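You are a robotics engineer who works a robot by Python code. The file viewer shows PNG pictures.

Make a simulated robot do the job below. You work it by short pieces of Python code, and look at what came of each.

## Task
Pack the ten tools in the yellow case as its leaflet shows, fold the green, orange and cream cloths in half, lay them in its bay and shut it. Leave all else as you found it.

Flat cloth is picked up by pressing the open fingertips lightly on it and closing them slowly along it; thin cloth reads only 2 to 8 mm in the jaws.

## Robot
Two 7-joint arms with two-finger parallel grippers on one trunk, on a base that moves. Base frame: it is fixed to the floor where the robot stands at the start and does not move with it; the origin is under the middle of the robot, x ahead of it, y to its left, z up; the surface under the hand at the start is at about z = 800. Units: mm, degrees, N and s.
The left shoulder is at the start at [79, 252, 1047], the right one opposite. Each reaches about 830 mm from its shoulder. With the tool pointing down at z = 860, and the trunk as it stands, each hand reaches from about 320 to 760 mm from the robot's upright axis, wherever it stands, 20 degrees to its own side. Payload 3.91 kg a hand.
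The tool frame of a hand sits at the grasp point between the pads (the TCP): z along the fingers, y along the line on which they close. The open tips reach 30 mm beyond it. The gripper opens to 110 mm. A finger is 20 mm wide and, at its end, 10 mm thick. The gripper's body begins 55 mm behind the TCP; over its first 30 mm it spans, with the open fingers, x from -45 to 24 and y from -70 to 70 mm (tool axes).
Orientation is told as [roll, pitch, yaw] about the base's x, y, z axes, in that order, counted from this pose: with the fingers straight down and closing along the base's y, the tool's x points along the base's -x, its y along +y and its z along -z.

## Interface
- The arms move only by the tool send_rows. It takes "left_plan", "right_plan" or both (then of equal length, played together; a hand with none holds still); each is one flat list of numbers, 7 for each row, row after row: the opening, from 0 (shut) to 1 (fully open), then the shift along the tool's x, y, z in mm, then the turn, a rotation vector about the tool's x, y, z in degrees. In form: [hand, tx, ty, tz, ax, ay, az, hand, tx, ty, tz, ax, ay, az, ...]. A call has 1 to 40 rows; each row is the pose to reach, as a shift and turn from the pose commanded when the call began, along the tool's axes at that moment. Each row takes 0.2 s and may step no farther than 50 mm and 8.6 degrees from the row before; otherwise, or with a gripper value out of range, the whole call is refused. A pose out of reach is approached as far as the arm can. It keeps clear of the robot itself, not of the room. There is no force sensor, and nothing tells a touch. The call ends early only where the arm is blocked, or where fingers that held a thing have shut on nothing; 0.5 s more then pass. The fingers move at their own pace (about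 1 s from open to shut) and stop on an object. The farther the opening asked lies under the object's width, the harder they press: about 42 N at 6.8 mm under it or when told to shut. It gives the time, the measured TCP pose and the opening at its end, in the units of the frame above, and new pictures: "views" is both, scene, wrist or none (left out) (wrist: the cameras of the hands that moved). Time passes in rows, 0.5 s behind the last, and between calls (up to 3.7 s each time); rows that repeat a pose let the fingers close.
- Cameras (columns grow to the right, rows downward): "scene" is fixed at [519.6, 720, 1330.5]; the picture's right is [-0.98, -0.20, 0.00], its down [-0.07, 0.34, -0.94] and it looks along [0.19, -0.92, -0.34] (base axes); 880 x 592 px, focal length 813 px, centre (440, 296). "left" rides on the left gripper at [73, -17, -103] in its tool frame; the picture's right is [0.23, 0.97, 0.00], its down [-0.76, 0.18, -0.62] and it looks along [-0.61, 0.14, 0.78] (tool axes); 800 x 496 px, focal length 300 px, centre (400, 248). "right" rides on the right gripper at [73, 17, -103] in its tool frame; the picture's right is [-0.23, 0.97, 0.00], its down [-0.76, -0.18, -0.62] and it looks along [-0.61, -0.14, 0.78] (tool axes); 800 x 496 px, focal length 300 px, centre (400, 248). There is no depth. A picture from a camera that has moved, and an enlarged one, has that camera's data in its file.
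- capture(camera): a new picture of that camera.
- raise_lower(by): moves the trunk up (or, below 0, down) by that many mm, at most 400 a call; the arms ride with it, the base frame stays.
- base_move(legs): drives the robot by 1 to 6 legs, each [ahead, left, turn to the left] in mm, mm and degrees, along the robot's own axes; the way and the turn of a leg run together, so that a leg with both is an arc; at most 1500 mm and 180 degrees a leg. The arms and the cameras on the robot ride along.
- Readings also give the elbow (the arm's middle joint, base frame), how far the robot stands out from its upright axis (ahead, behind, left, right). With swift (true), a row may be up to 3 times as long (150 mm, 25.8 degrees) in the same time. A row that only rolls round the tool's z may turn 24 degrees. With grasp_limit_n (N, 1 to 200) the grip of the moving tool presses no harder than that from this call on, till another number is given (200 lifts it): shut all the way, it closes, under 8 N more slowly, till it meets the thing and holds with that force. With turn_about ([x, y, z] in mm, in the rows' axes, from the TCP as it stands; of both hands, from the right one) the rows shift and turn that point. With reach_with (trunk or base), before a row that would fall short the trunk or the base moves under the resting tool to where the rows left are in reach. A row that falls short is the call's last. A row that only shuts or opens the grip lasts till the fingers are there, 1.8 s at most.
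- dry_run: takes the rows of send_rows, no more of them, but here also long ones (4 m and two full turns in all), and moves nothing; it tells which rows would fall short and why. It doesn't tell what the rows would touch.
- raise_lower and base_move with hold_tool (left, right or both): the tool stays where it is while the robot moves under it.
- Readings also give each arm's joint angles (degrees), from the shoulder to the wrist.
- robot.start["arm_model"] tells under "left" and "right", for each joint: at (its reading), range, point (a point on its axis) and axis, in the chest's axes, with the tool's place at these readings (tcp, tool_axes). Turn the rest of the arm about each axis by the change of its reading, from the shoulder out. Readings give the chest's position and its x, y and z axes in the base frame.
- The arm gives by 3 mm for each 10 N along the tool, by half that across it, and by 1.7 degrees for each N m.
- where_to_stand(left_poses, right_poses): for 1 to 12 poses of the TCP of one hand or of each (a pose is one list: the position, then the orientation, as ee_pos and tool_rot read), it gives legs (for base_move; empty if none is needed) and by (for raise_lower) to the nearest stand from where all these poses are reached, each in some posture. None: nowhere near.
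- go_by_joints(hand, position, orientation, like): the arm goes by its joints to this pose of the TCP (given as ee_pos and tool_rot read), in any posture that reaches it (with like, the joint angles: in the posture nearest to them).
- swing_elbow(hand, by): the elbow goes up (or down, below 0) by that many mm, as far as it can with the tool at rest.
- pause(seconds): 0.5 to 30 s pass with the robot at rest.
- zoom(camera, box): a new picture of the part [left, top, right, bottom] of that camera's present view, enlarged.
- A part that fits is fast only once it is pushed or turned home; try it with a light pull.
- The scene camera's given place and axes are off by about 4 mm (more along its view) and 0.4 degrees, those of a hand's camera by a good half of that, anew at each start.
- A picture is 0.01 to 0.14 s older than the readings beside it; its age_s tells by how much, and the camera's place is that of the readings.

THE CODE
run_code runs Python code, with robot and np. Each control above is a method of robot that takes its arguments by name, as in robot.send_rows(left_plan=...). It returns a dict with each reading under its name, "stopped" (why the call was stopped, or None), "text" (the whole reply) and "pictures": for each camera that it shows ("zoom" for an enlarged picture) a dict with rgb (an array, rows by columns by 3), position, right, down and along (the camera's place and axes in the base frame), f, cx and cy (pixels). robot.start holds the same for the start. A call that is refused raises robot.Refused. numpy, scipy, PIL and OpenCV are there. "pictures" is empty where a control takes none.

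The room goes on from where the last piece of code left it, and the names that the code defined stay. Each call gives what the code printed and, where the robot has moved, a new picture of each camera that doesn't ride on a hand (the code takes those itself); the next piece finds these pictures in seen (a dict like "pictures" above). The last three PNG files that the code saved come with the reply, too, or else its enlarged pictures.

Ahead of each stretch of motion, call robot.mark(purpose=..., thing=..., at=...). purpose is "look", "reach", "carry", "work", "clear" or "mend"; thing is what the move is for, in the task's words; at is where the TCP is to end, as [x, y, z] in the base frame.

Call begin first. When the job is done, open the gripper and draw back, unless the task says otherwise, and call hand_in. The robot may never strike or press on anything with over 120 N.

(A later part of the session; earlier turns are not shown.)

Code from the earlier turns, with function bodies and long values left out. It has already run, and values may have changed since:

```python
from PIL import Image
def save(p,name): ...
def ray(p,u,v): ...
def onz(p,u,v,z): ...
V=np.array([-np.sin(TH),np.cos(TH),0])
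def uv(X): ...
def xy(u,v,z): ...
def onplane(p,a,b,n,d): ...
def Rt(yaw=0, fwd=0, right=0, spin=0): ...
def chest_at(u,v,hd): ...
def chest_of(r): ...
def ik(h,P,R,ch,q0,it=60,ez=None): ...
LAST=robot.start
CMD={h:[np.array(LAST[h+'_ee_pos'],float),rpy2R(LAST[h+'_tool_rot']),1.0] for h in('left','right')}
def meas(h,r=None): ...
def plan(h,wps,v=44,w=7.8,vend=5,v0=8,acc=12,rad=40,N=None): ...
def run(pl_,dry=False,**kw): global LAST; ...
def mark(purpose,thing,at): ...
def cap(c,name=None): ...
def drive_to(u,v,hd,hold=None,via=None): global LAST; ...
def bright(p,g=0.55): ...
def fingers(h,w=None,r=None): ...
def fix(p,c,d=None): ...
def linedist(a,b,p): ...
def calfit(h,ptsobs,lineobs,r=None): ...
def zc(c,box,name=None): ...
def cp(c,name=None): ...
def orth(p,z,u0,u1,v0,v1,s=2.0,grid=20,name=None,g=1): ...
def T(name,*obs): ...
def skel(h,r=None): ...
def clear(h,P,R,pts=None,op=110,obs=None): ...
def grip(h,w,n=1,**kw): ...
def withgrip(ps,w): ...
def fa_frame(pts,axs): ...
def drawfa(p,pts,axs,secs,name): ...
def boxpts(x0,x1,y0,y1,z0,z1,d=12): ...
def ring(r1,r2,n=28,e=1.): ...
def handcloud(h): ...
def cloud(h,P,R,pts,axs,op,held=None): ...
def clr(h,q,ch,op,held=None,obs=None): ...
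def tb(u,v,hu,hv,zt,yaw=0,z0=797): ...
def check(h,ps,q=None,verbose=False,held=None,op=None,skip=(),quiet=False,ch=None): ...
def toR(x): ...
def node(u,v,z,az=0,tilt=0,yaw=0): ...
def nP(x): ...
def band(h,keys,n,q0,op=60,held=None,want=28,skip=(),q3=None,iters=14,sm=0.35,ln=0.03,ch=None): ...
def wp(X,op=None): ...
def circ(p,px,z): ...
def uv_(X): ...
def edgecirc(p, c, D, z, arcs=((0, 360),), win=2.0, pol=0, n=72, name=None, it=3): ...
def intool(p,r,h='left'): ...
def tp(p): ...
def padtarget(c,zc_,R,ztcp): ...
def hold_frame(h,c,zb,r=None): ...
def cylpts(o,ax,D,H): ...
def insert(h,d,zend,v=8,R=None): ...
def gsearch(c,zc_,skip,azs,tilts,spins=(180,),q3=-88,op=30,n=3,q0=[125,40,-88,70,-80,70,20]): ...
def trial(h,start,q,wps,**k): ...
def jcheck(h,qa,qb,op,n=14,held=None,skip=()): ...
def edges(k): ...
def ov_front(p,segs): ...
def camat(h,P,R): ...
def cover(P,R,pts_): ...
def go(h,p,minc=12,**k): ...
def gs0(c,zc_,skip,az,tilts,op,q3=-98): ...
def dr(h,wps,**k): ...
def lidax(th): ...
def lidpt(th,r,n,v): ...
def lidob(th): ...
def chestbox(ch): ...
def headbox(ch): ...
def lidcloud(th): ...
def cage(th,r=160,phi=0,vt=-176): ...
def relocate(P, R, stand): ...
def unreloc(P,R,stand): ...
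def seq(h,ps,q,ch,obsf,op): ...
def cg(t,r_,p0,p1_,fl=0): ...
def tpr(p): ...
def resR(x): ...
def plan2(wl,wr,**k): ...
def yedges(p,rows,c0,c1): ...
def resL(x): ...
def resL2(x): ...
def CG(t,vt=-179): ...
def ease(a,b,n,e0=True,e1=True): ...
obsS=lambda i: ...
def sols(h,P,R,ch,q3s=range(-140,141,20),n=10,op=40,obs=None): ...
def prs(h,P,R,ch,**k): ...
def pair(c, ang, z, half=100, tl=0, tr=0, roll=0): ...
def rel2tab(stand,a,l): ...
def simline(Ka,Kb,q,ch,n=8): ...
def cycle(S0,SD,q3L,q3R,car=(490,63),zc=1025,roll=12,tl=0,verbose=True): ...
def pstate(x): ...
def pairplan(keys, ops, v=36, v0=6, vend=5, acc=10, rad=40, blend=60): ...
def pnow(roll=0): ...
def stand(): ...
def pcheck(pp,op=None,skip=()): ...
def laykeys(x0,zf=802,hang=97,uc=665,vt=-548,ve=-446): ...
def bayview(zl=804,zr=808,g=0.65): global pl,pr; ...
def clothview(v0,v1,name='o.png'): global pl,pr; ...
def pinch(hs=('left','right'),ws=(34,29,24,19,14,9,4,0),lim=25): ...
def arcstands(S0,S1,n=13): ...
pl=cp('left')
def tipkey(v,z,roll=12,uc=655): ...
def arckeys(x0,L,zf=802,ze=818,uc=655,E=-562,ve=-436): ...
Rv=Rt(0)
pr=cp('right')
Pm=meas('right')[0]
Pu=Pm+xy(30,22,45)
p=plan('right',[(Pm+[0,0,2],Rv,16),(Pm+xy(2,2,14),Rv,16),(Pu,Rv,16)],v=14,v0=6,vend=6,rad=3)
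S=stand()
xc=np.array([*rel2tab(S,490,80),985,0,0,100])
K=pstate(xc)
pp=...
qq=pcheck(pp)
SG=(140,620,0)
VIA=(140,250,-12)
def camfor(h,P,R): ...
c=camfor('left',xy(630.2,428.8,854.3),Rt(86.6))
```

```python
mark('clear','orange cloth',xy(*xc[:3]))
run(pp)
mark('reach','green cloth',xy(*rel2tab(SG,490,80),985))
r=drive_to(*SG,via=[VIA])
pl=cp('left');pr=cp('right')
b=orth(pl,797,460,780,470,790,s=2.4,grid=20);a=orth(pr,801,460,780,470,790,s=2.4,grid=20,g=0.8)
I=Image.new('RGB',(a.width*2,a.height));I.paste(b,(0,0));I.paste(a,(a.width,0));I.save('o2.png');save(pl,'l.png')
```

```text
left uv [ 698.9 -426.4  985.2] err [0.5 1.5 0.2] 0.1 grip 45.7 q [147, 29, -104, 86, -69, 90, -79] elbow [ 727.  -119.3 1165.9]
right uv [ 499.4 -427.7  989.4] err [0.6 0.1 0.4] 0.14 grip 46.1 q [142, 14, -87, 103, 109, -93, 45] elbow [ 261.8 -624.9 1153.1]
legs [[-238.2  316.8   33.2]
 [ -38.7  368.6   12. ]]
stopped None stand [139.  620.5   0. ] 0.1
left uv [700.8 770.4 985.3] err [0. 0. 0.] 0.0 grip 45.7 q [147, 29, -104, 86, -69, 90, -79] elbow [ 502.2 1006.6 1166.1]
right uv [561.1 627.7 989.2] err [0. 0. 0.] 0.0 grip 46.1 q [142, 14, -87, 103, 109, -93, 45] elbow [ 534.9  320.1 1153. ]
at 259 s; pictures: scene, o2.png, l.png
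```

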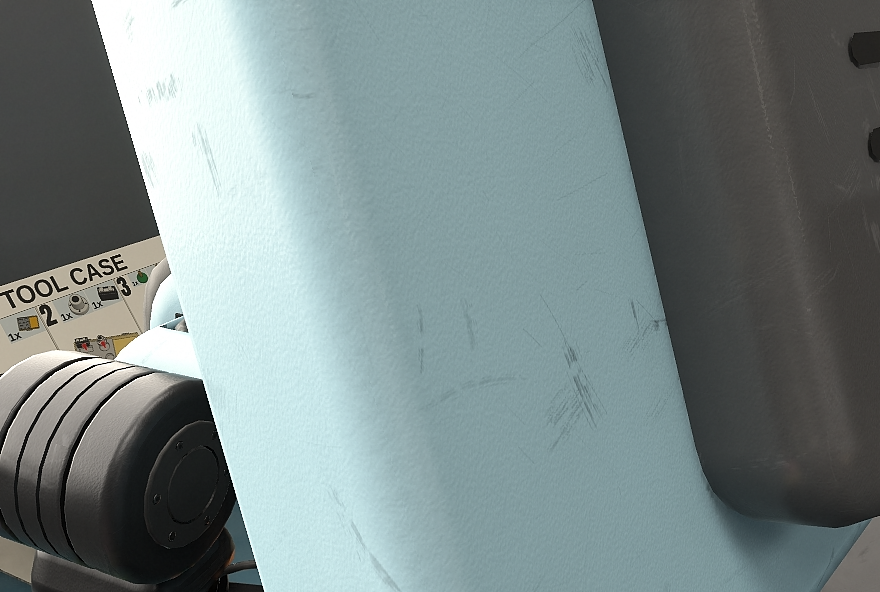

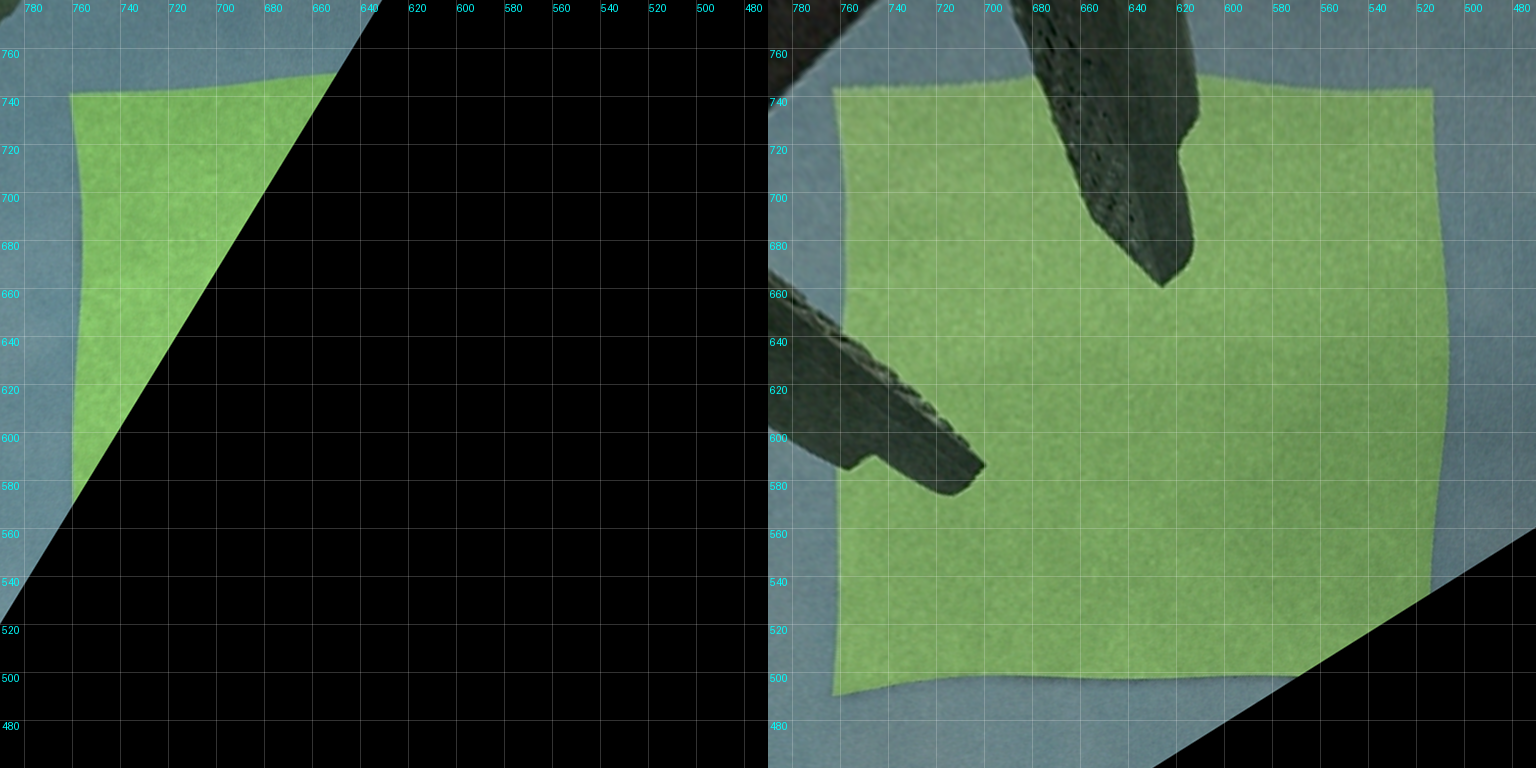

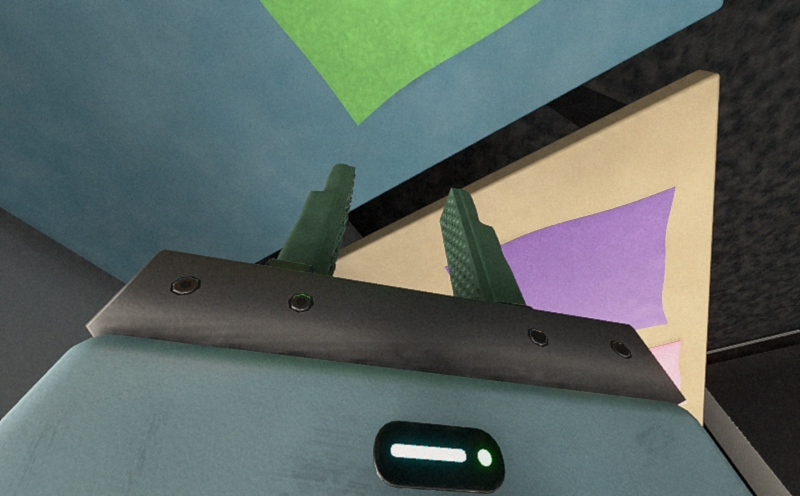

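```python
x0=pnow();print(x0.round(1))
xh=np.array([621.5,633,845,90,0,100])
pp=pairplan([x0,xh+[0,0,45,0,0,0],xh],46,v=30,v0=8,vend=4,rad=25)
pcheck(pp);print(run(pp,dry=True))
mark('reach','green cloth',xy(*xh[:3]))
run(pp)
clothview(480,790)
```

```text
[630.9 699.  985.2  45.6   0.   99.9]
rows 10 min clear ((19.0, 'table'), 9) max err 0.0 min margin 23 end q [142, 28, -115, 108, -79, 70, -16] elbow [ 514.4 1005.4 1133. ]
rows 10 min clear ((23.0, 'table'), 9) max err 0.0 min margin 22 end q [126, 28, -94, 106, 91, -86, -12] elbow [ 529.   239.1 1058.1]
every row is in reach
left uv [622.1 732.5 844.9] err [ 0.5 -0.6 -0.1] 0.17 grip 45.7 q [141, 28, -114, 108, -79, 71, -16] elbow [ 515.7 1005.6 1130. ]
right uv [621.9 533.7 849.9] err [0.6 0.6 0.9] 0.22 grip 46.1 q [125, 28, -94, 106, 91, -87, -12] elbow [ 529.6  239.4 1055.9]
at 262 s; pictures: scene, o.png
```

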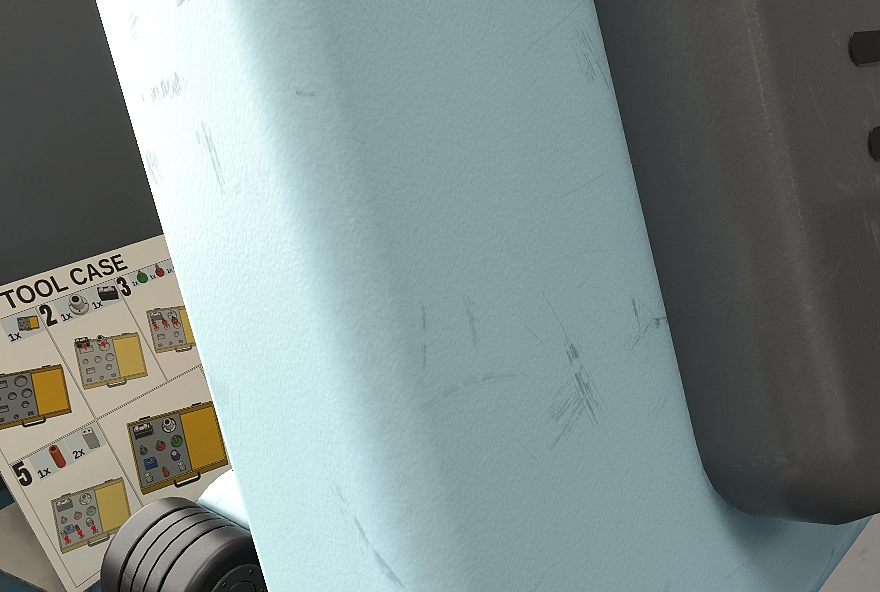

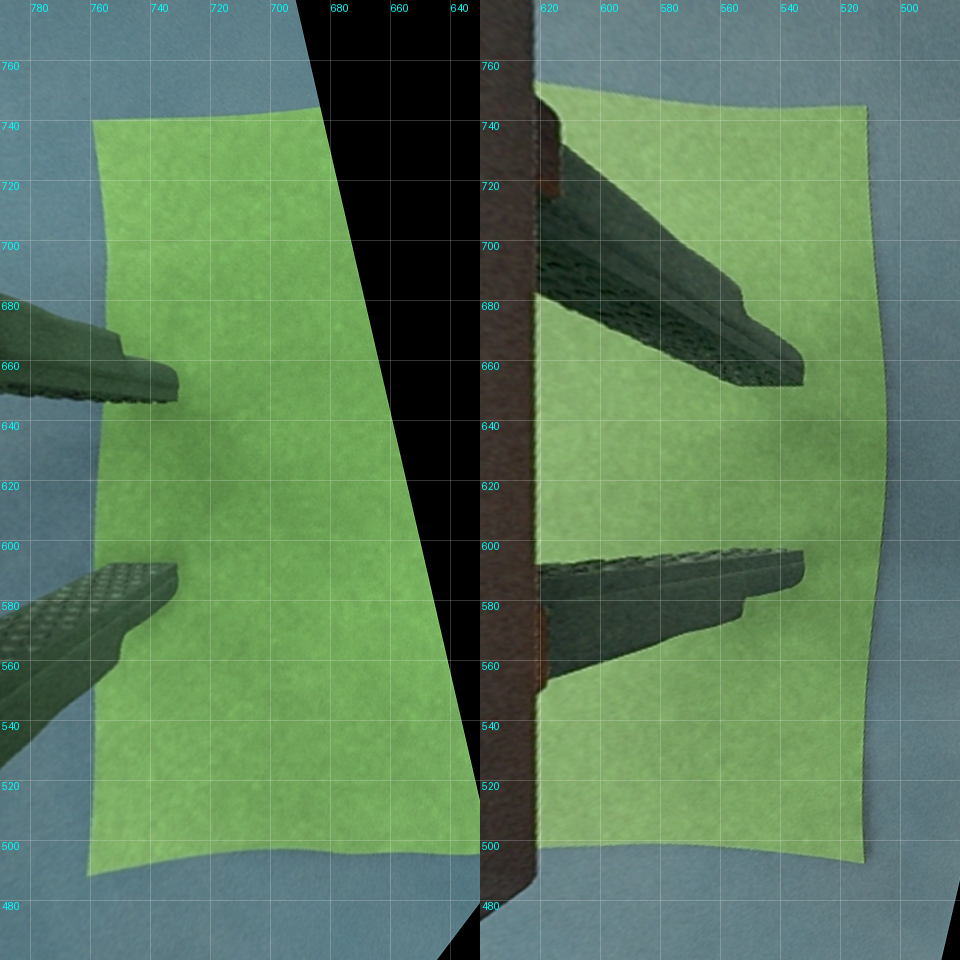

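```python
PL=xy(628,731,822.2);PR=xy(623,532,826.2);Rg=Rt(90)
mark('work','green cloth',(PL+PR)/2)
pp=plan2([(PL+[0,0,10],Rg,46),(PL,Rg,46)],[(PR+[0,0,10],Rg,46),(PR,Rg,46)],v=7,v0=5,vend=2,rad=3)
for h,P in(('left',PL),('right',PR)):
    pp[h]+=[(P,Rg,46/110)]+[(P,Rg,w/110) for w in(41,36,31,26,21,16,10,5,0)]
run(pp,grasp_limit_n=30)
clothview(480,790)
save(bright(zc('right',[260,110,540,280]),0.7),'z2.png');zc('left',[260,100,560,290],'z3.png');
```

```text
left uv [628.4 729.9 826.7] err [ 0.1 -1.1  4.5] 0.32 grip 2.2 q [139, 27, -116, 106, -81, 69, -16] elbow [ 520.  1000.2 1121. ]
right uv [624.3 533.1 830.7] err [1.5 0.8 4.5] 0.36 grip 2.2 q [123, 28, -95, 106, 88, -85, -12] elbow [ 529.6  239.2 1045.1]
at 267 s; pictures: scene, o.png, z2.png, z3.png
```

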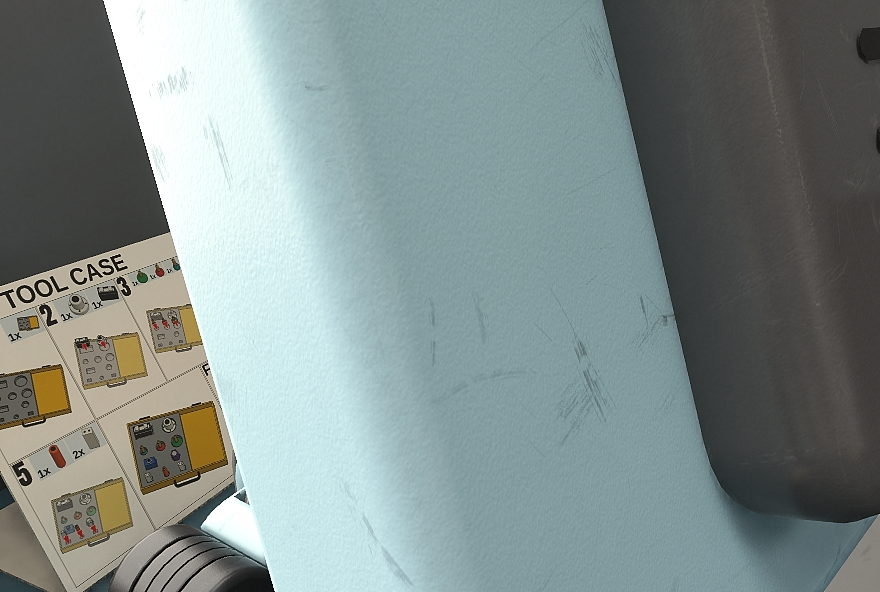

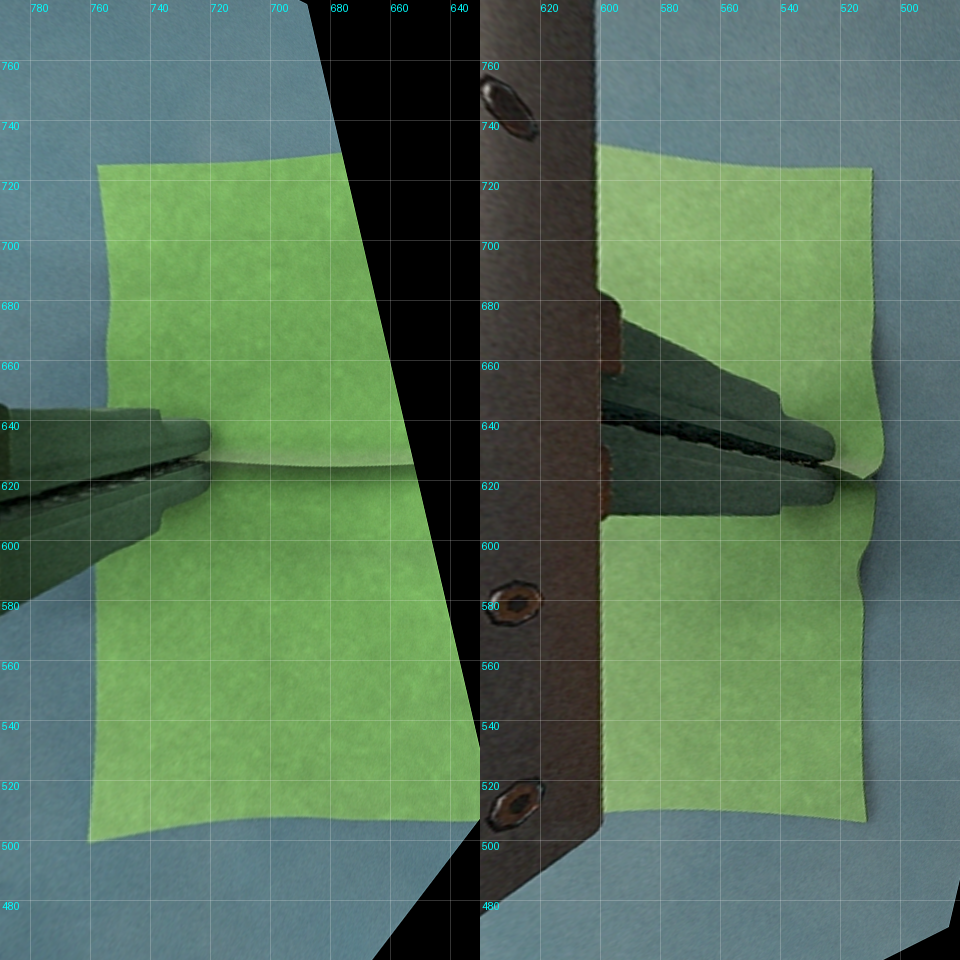

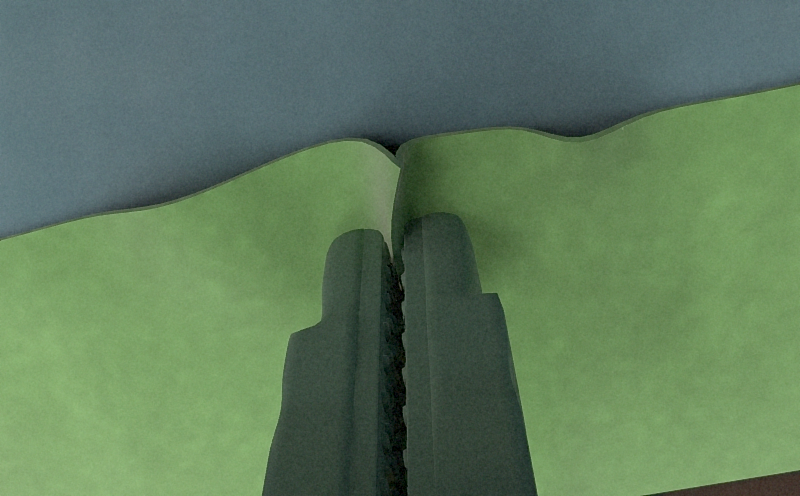

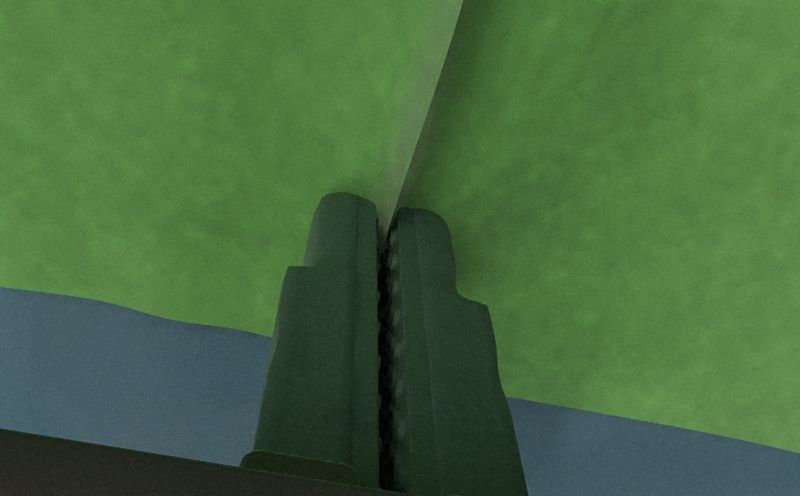

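```python
x0=pnow();S=stand();print(x0.round(1));HALF=x0[5]-0.3
xc=np.array([*rel2tab(S,490,78),1042,45,0,HALF])
x1=x0.copy();x1[2]=945;x1[5]=HALF
pp=pairplan([x0,x1,xc],0,v=27,v0=5,acc=6,rad=35,blend=110)
qq=pcheck(pp,skip=('table',));print(run(pp,dry=True))
mark('work','green cloth',xy(*xc[:3]))
run(pp,grasp_limit_n=40)
pl=cp('left');pr=cp('right');save(pl,'l.png')
save(bright(zc('right',[280,70,520,230]),0.7),'z2.png')
VIA=(140,250,-12);SD2=(200,-128,-45)
for s_ in arcstands(S,VIA,4)+arcstands(VIA,SD2,9):
    ch=chest_at(*s_);print(np.round(s_),[clr(h,np.array(LAST[h+'_joint angles']),ch,4) for h in('left','right')])
```

```text
[625.5 631.5 822.2  88.6   0.   99.5]
rows 15 min clear ((370.7, 'leaflet'), 0) max err 0.0 min margin 19 end q [151, 27, -100, 82, -66, 96, -81] elbow [ 496.6  997.8 1186.2]
rows 15 min clear ((273.4, 'leaflet'), 0) max err 0.0 min margin 18 end q [147, 12, -84, 98, 115, -97, 43] elbow [ 523.1  326.9 1183.8]
every row is in reach
left uv [ 700.2  769.8 1041.9] err [ 1.1  0.2 -0.1] 0.14 grip 2.2 q [150, 27, -99, 82, -67, 97, -81] elbow [ 498.6  998.5 1183. ]
right uv [ 559.3  629.4 1046.3] err [0.5 0.3 0.3] 0.17 grip 2.2 q [148, 12, -85, 98, 115, -97, 43] elbow [ 522.   326.6 1188.2]
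[139. 620.   0.] [(214.6, 'table'), (219.1, 'table')]
[148. 497.  -4.] [(209.8, 'table'), (219.1, 'table')]
[148. 373.  -8.] [(199.3, 'table'), (219.1, 'table')]
[140. 250. -12.] [(194.7, 'table'), (219.1, 'table')]
[140. 250. -12.] [(194.7, 'table'), (219.1, 'table')]
[159. 206. -16.] [(176.1, 'table'), (219.1, 'table')]
[175. 160. -20.] [(162.4, 'table'), (219.1, 'table')]
[188. 113. -24.] [(130.1, 'lidL'), (199.7, 'white1')]
[197.  65. -28.] [(65.2, 'lidL'), (162.8, 'white1')]
[203.  17. -33.] [(60.8, 'lidL'), (154.1, 'white1')]
[206. -31. -37.] [(77.7, 'lidT'), (152.1, 'orange')]
[205. -80. -41.] [(95.4, 'lidT'), (116.9, 'wall')]
[ 200. -128.  -45.] [(90.7, 'lidL'), (63.0, 'wall')]
at 272 s; pictures: scene, l.png, z2.png
```

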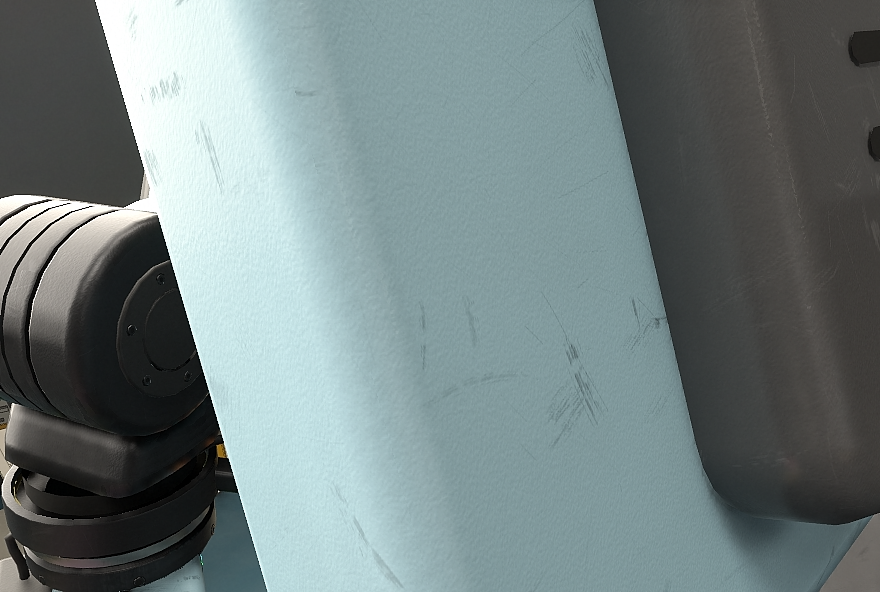

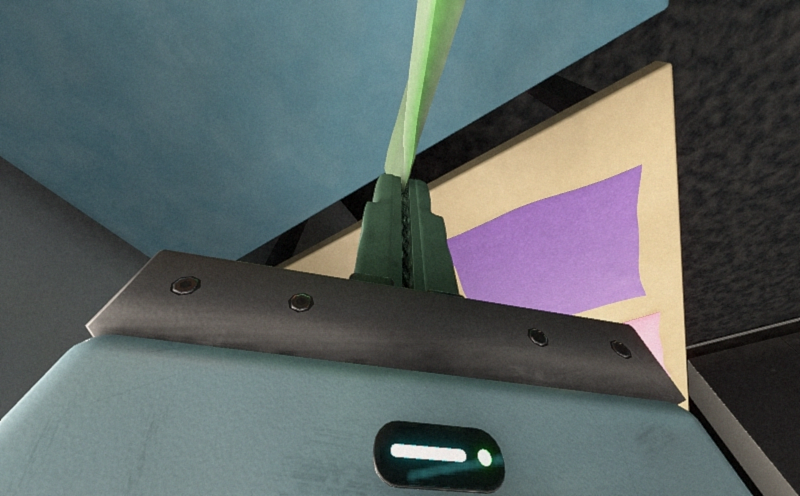

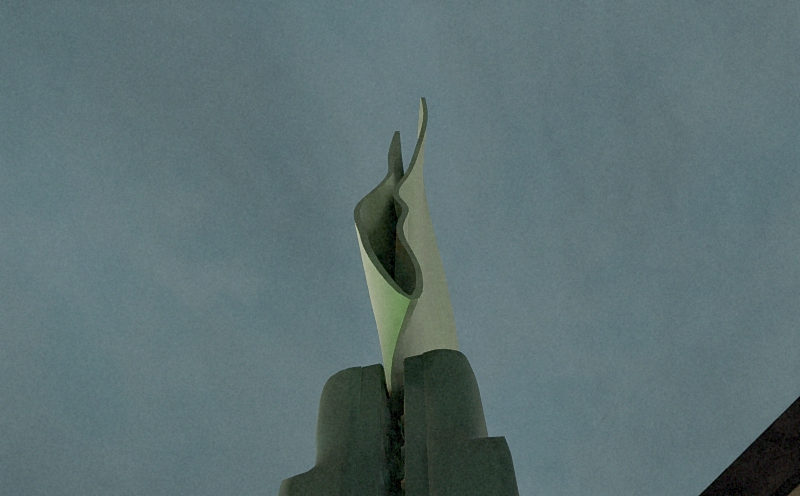

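```python
mark('carry','green cloth',xy(*rel2tab(SD2,490,78),1042))
r=drive_to(*SD2,via=[VIA])
pl=cp('left');pr=cp('right');save(pl,'l.png');save(bright(pr,0.7),'r.png');zz=zc('scene',[470,190,710,350],'z.png')
```

```text
legs [[  39.3 -369.   -12.1]
 [ 236.3 -307.8  -33. ]]
stopped None stand [ 208.2 -129.3    0. ] -44.9
left uv [ 705.5 -420.3 1041.6] err [0. 0. 0.] 0.0 grip 2.2 q [150, 27, -99, 82, -67, 97, -81] elbow [ 725.4 -115.5 1183.9]
right uv [ 507.3 -419.5 1045.9] err [0. 0. 0.] 0.0 grip 2.2 q [148, 12, -85, 98, 115, -97, 43] elbow [ 267.3 -607.6 1188. ]
at 279 s; pictures: scene, l.png, r.png, z.png
```

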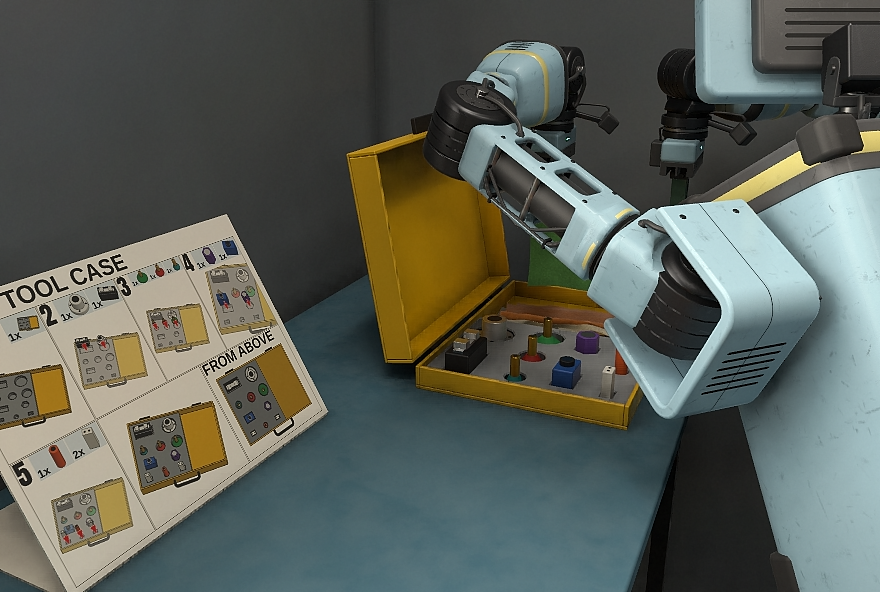

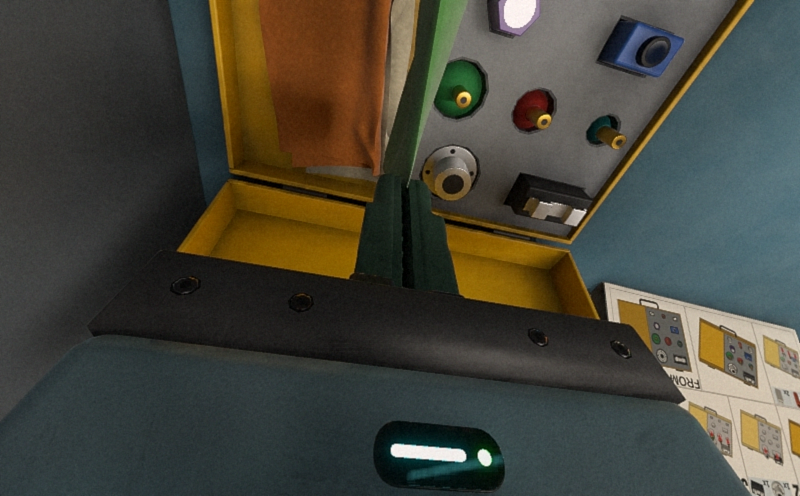

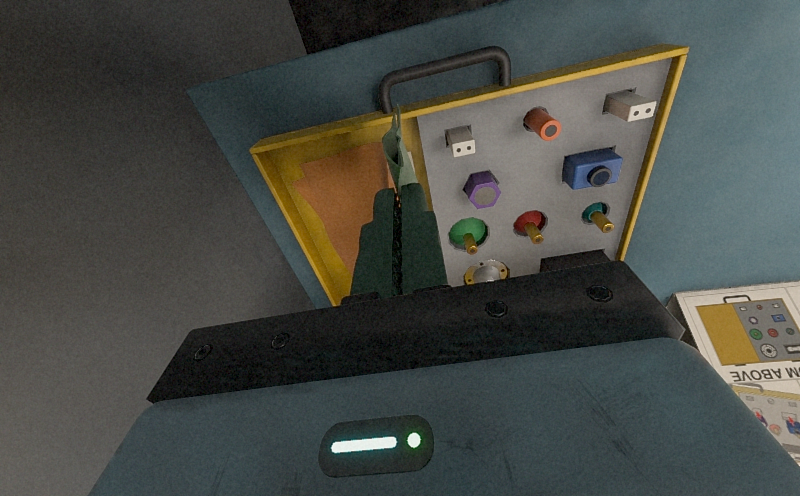

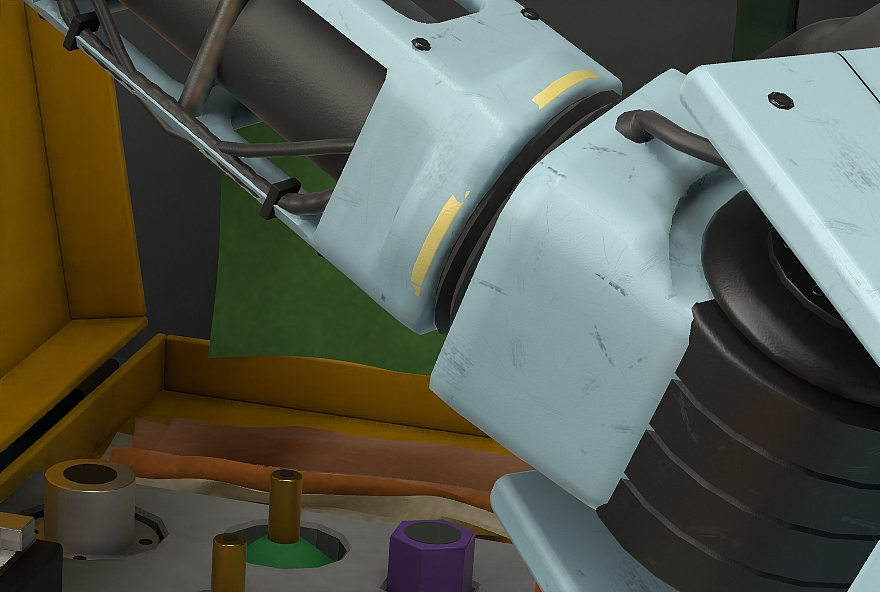

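```python
x0=pnow();print(x0.round(1))
for px in[(208,357),(300,356),(370,365),(430,375),(222,175)]:
    print(px,uv(onplane(zz,*px,V,x0[1]+2)))
for px,vv in[((112,450),-430),((210,458),-442),((360,474),-445),((490,492),-445),((180,419),-539),((340,445),-552)]:
    print(px,uv(onplane(zz,*px,V,vv)))
z2=zc('right',[280,70,520,230]);save(bright(z2,0.7),'z2.png')
for px in[(423,97),(396,131)]:
    o,dd=ray(z2,*px);print(px,[uv(o+dd*(z-o[2])/dd[2]).round().tolist() for z in(920,905,890,880)])
keys=arckeys(x0,126,zf=803,uc=662,E=-562,ve=-432,ze=826)
keys=[x0,tipkey(-563,985,8,662)]+keys[1:]
print(np.round(keys))
pp=pairplan(keys,0,v=17,rad=[35,9,12,15,15,12,5],vend=4,v0=6,acc=4)
pcheck(pp,op=4,skip=('table',));print(run(pp,dry=True))
q=np.array(LAST['right_joint angles']);ch=chest_of(LAST);ee=[]
for P,R,o in pp['right']:q,e,pts=ik('right',P,R,ch,q);ee.append(uv(pts[3])[1])
print(min(ee))
```

```text
[ 606.4 -419.9 1041.8   -0.2    0.    99.1]
(208, 357) [ 737.2 -417.9  880.4]
(300, 356) [ 694.3 -417.9  886.9]
(370, 365) [ 662.1 -417.9  887.2]
(430, 375) [ 635.  -417.9  886.3]
(222, 175) [ 734.  -417.9  966.6]
(112, 450) [ 786.2 -430.   823.1]
(210, 458) [ 741.8 -442.   821.7]
(360, 474) [ 670.5 -445.   823.8]
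(490, 492) [ 610.2 -445.   824.6]
(180, 419) [ 788.1 -539.   800.9]
(340, 445) [ 708.2 -552.   794.6]
(423, 97) [[482.0, -407.0, 920.0], [486.0, -408.0, 905.0], [489.0, -408.0, 890.0], [492.0, -408.0, 880.0]]
(396, 131) [[488.0, -415.0, 920.0], [492.0, -416.0, 905.0], [496.0, -417.0, 890.0], [498.0, -417.0, 880.0]]
[[ 606. -420. 1042.   -0.    0.   99.]
 [ 662. -559. 1015.    0.    8.   99.]
 [ 662. -563.  967.    0.   10.   99.]
 [ 662. -539.  955.    0.   12.   99.]
 [ 662. -503.  945.    0.   12.   99.]
 [ 662. -468.  923.    0.   12.   99.]
 [ 662. -441.  893.    0.   12.   99.]
 [ 662. -433.  865.    0.   12.   99.]
 [ 662. -426.  855.    0.   12.   99.]]
rows 25 min clear ((35.4, 'lidL'), 24) max err 0.0 min margin 18 end q [133, 37, -106, 90, -83, 68, -84] elbow [ 762.4  -81.4 1089.7]
rows 25 min clear ((31.9, 'white2'), 24) max err 0.0 min margin 16 end q [134, 1, -101, 94, 91, -87, 47] elbow [ 331.9 -583.4 1101.4]
every row is in reach
-624.9
at 280 s; pictures: scene, z2.png
```

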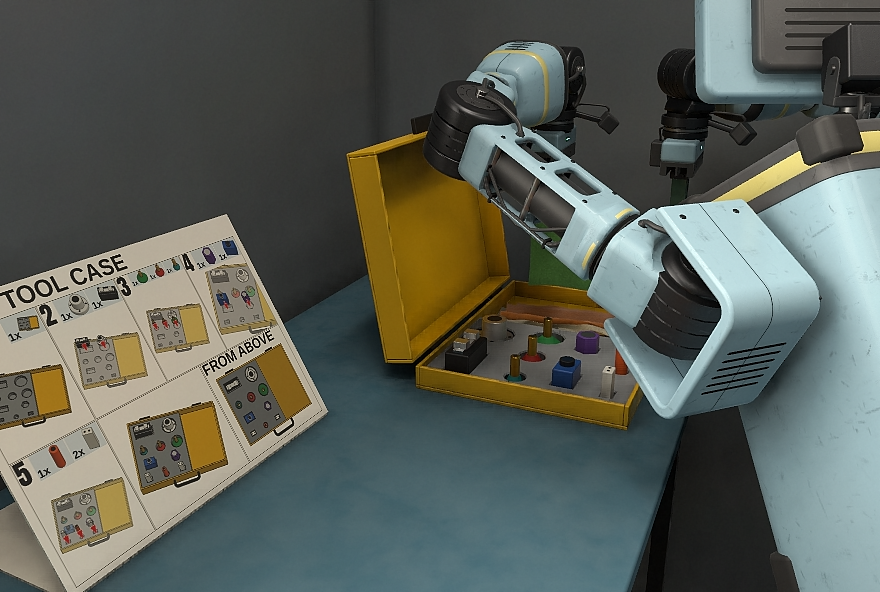

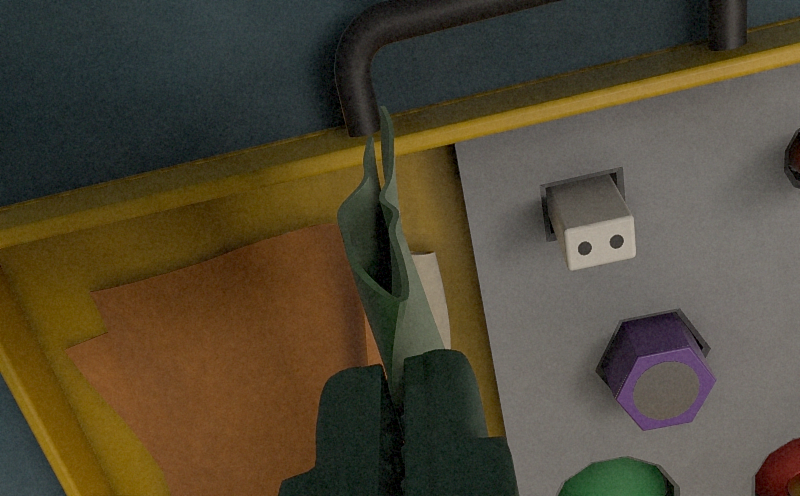

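```python
keys=arckeys(x0,123,zf=803,uc=663,E=-562,ve=-435,ze=825)
keys=[x0,tipkey(-563,985,8,663)]+keys[1:]
pp=pairplan(keys,0,v=18,rad=[35,9,12,15,15,12,5],vend=4,v0=6,acc=4)
mark('carry','green cloth',xy(*keys[-1][:3]))
run(pp)
bayview(809,812)
```

```text
left uv [ 761.9 -427.7  854.6] err [-0.1  1.1  0.3] 0.14 grip 2.2 q [132, 36, -105, 89, -83, 69, -84] elbow [ 762.4  -83.  1086. ]
right uv [ 564.1 -428.2  858.7] err [0.4 0.5 0.4] 0.3 grip 2.2 q [133, 2, -101, 94, 91, -87, 47] elbow [ 330.8 -584.6 1100. ]
at 286 s; pictures: scene, o.png, z2.png, z3.png
```

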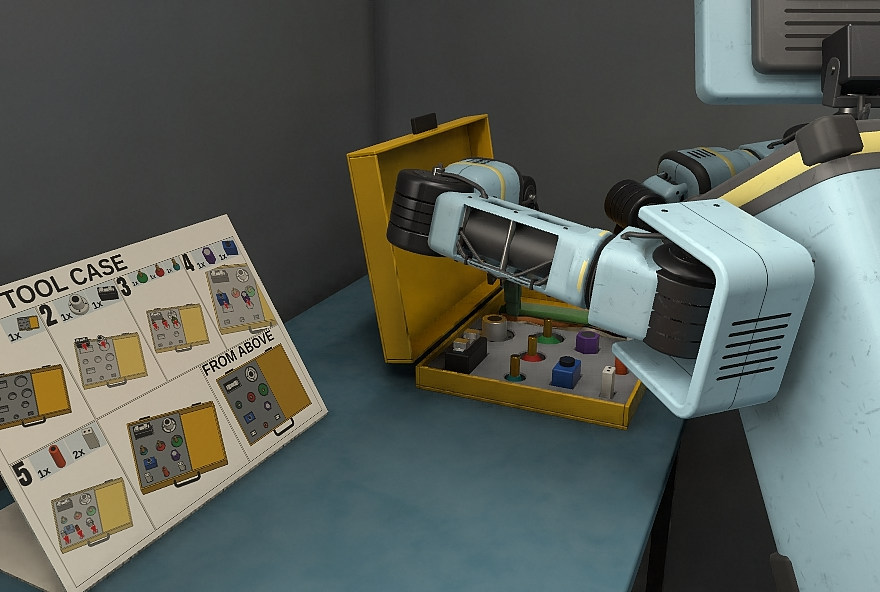

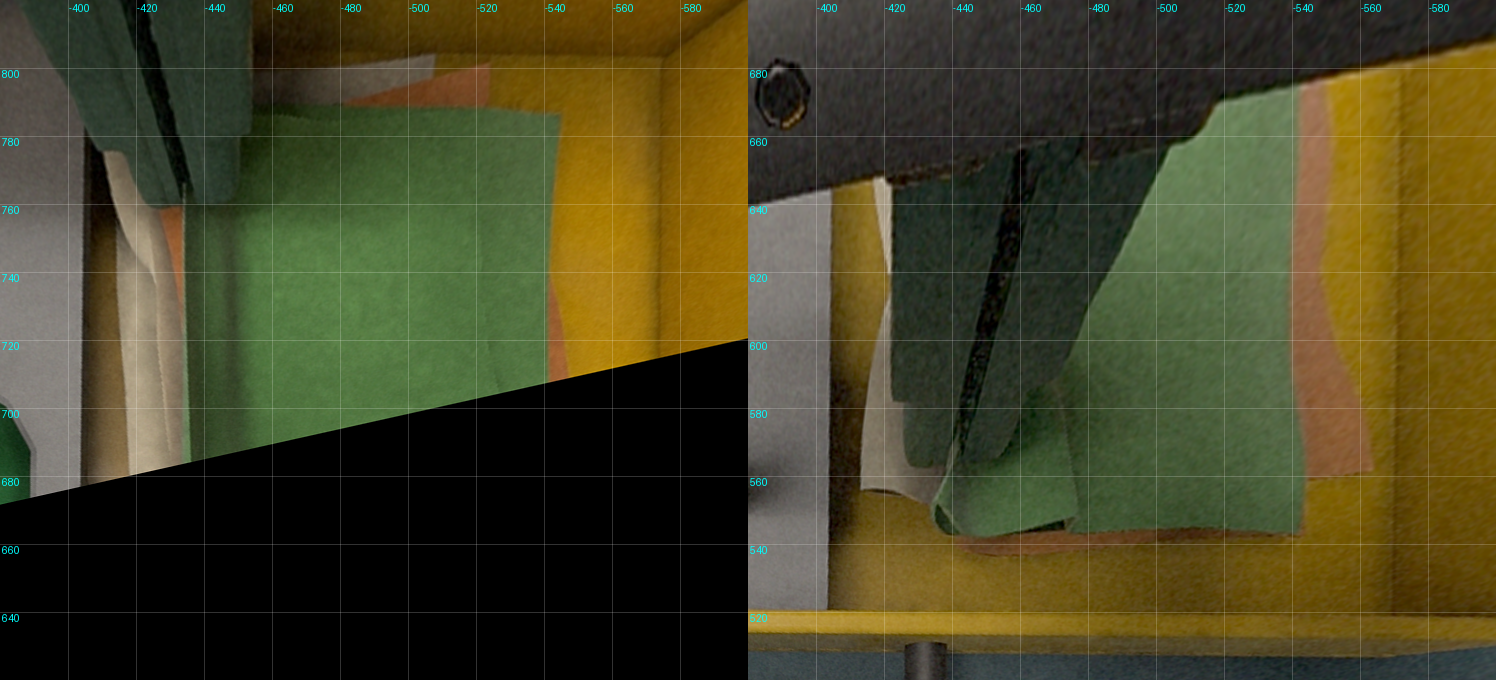

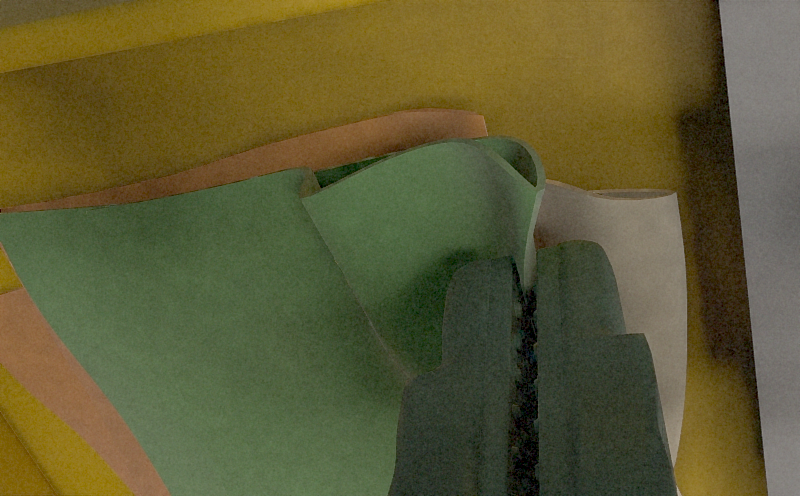

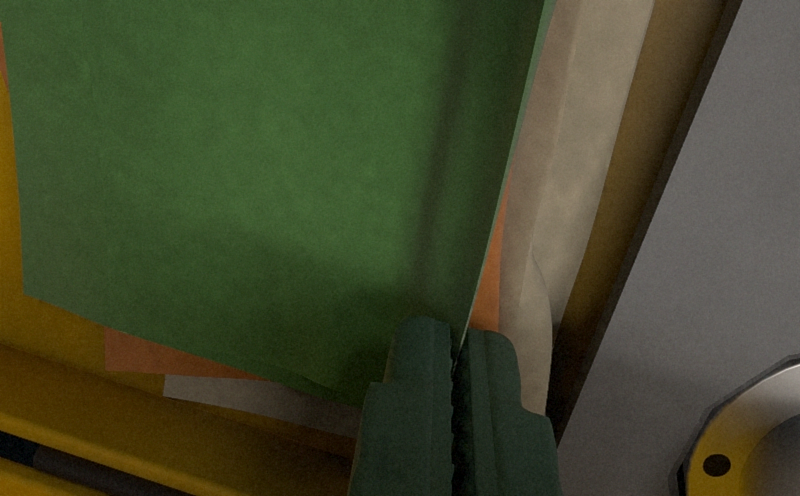

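```python
def enh(c,box,name,n=6,lo=2,hi=98):
    ims=[zc(c,box)['rgb'].astype(float) for i in range(n)];a=np.mean(ims,0)
    g=a[...,1];m=(a[...,1]>a[...,0]*1.15);l,h=np.percentile(g[m],[lo,hi]) if m.sum()>100 else (0,255)
    Image.fromarray(np.clip((a-l*0.7)/(h*1.1-l*0.7)*255,0,255).astype('uint8')).save(name)
enh('right',[300,130,420,230],'z2.png');enh('right',[220,130,400,330],'z.png');enh('left',[200,0,480,220],'z3.png')
```

```text
at 286 s; pictures: z2.png, z.png, z3.png
```

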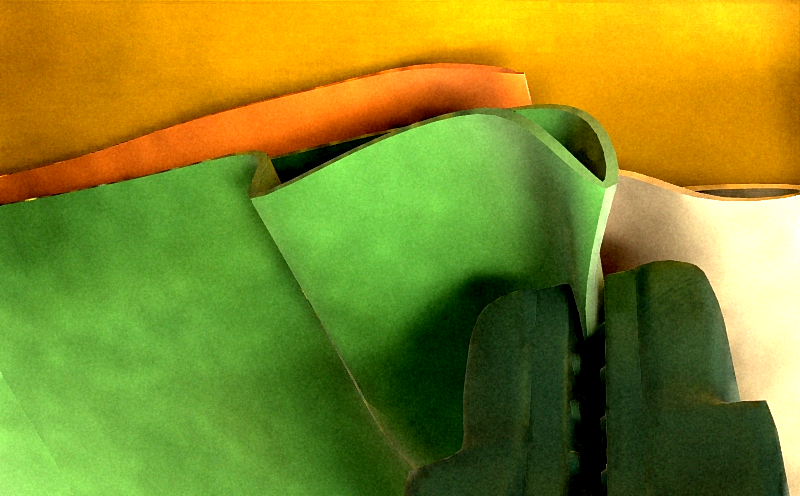

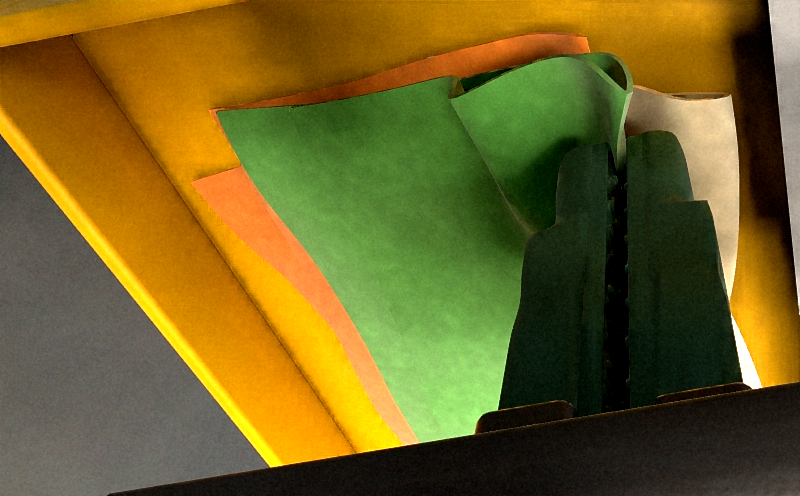

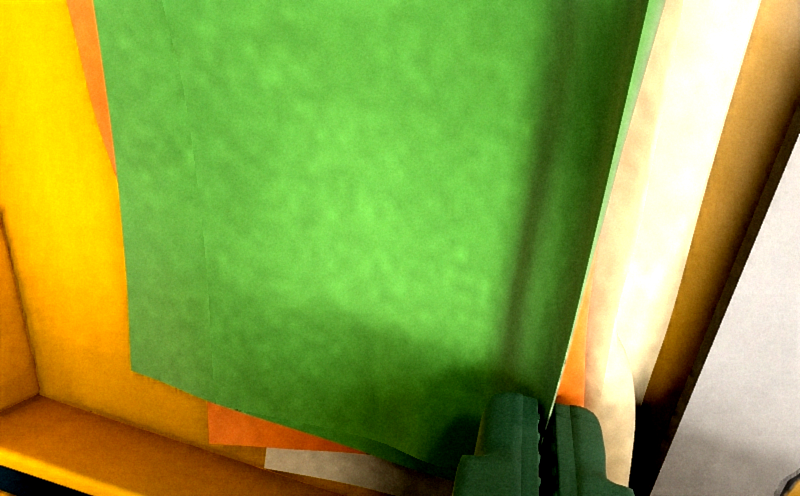

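```python
S=stand();x0=pnow(12)
xc=np.array([*rel2tab(S,490,80),985,0,0,99])
pp=pairplan([x0,x0+[0,6,4,0,0,0],x0+[-4,12,40,0,-3,0],xc],[16,16,16,16],v=30,v0=4,vend=8,acc=7,rad=[4,20])
for h in pp:pp[h]=[(CMD[h][0],CMD[h][1],16/110)]+pp[h]
qq=pcheck(pp,skip=('table',))
mark('clear','green cloth',xy(*xc[:3]))
run(pp)
pl=cp('left');pr=cp('right')
b=orth(pl,810,500,830,-600,-380,s=2.6,grid=20,g=0.85);a=orth(pr,813,500,830,-600,-380,s=2.6,grid=20,g=0.7)
I=Image.new('RGB',(a.width*2,a.height));I.paste(b,(0,0));I.paste(a,(a.width,0));I.save('o.png')
enh('right',[240,100,460,300],'z.png');zz=zc('scene',[470,250,670,370],'z2.png')
```

```text
rows 9 min clear ((34.6, 'lidL'), 1) max err 0.0 min margin 24 end q [146, 29, -101, 86, -70, 91, -80] elbow [ 736.7 -110.9 1158.4]
rows 9 min clear ((23.8, 'white2'), 1) max err 0.0 min margin 21 end q [141, 12, -86, 102, 109, -94, 46] elbow [ 278.3 -616.7 1149.9]
left uv [ 710.8 -417.1  985.6] err [0.1 1.  0.6] 0.1 grip 15.8 q [146, 29, -102, 86, -70, 91, -80] elbow [ 736.5 -110.2 1161. ]
right uv [ 512.8 -417.3  989. ] err [0.  0.8 0. ] 0.22 grip 15.8 q [141, 12, -86, 102, 108, -94, 46] elbow [ 279.5 -616.2 1150. ]
at 288 s; pictures: scene, o.png, z.png, z2.png
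```

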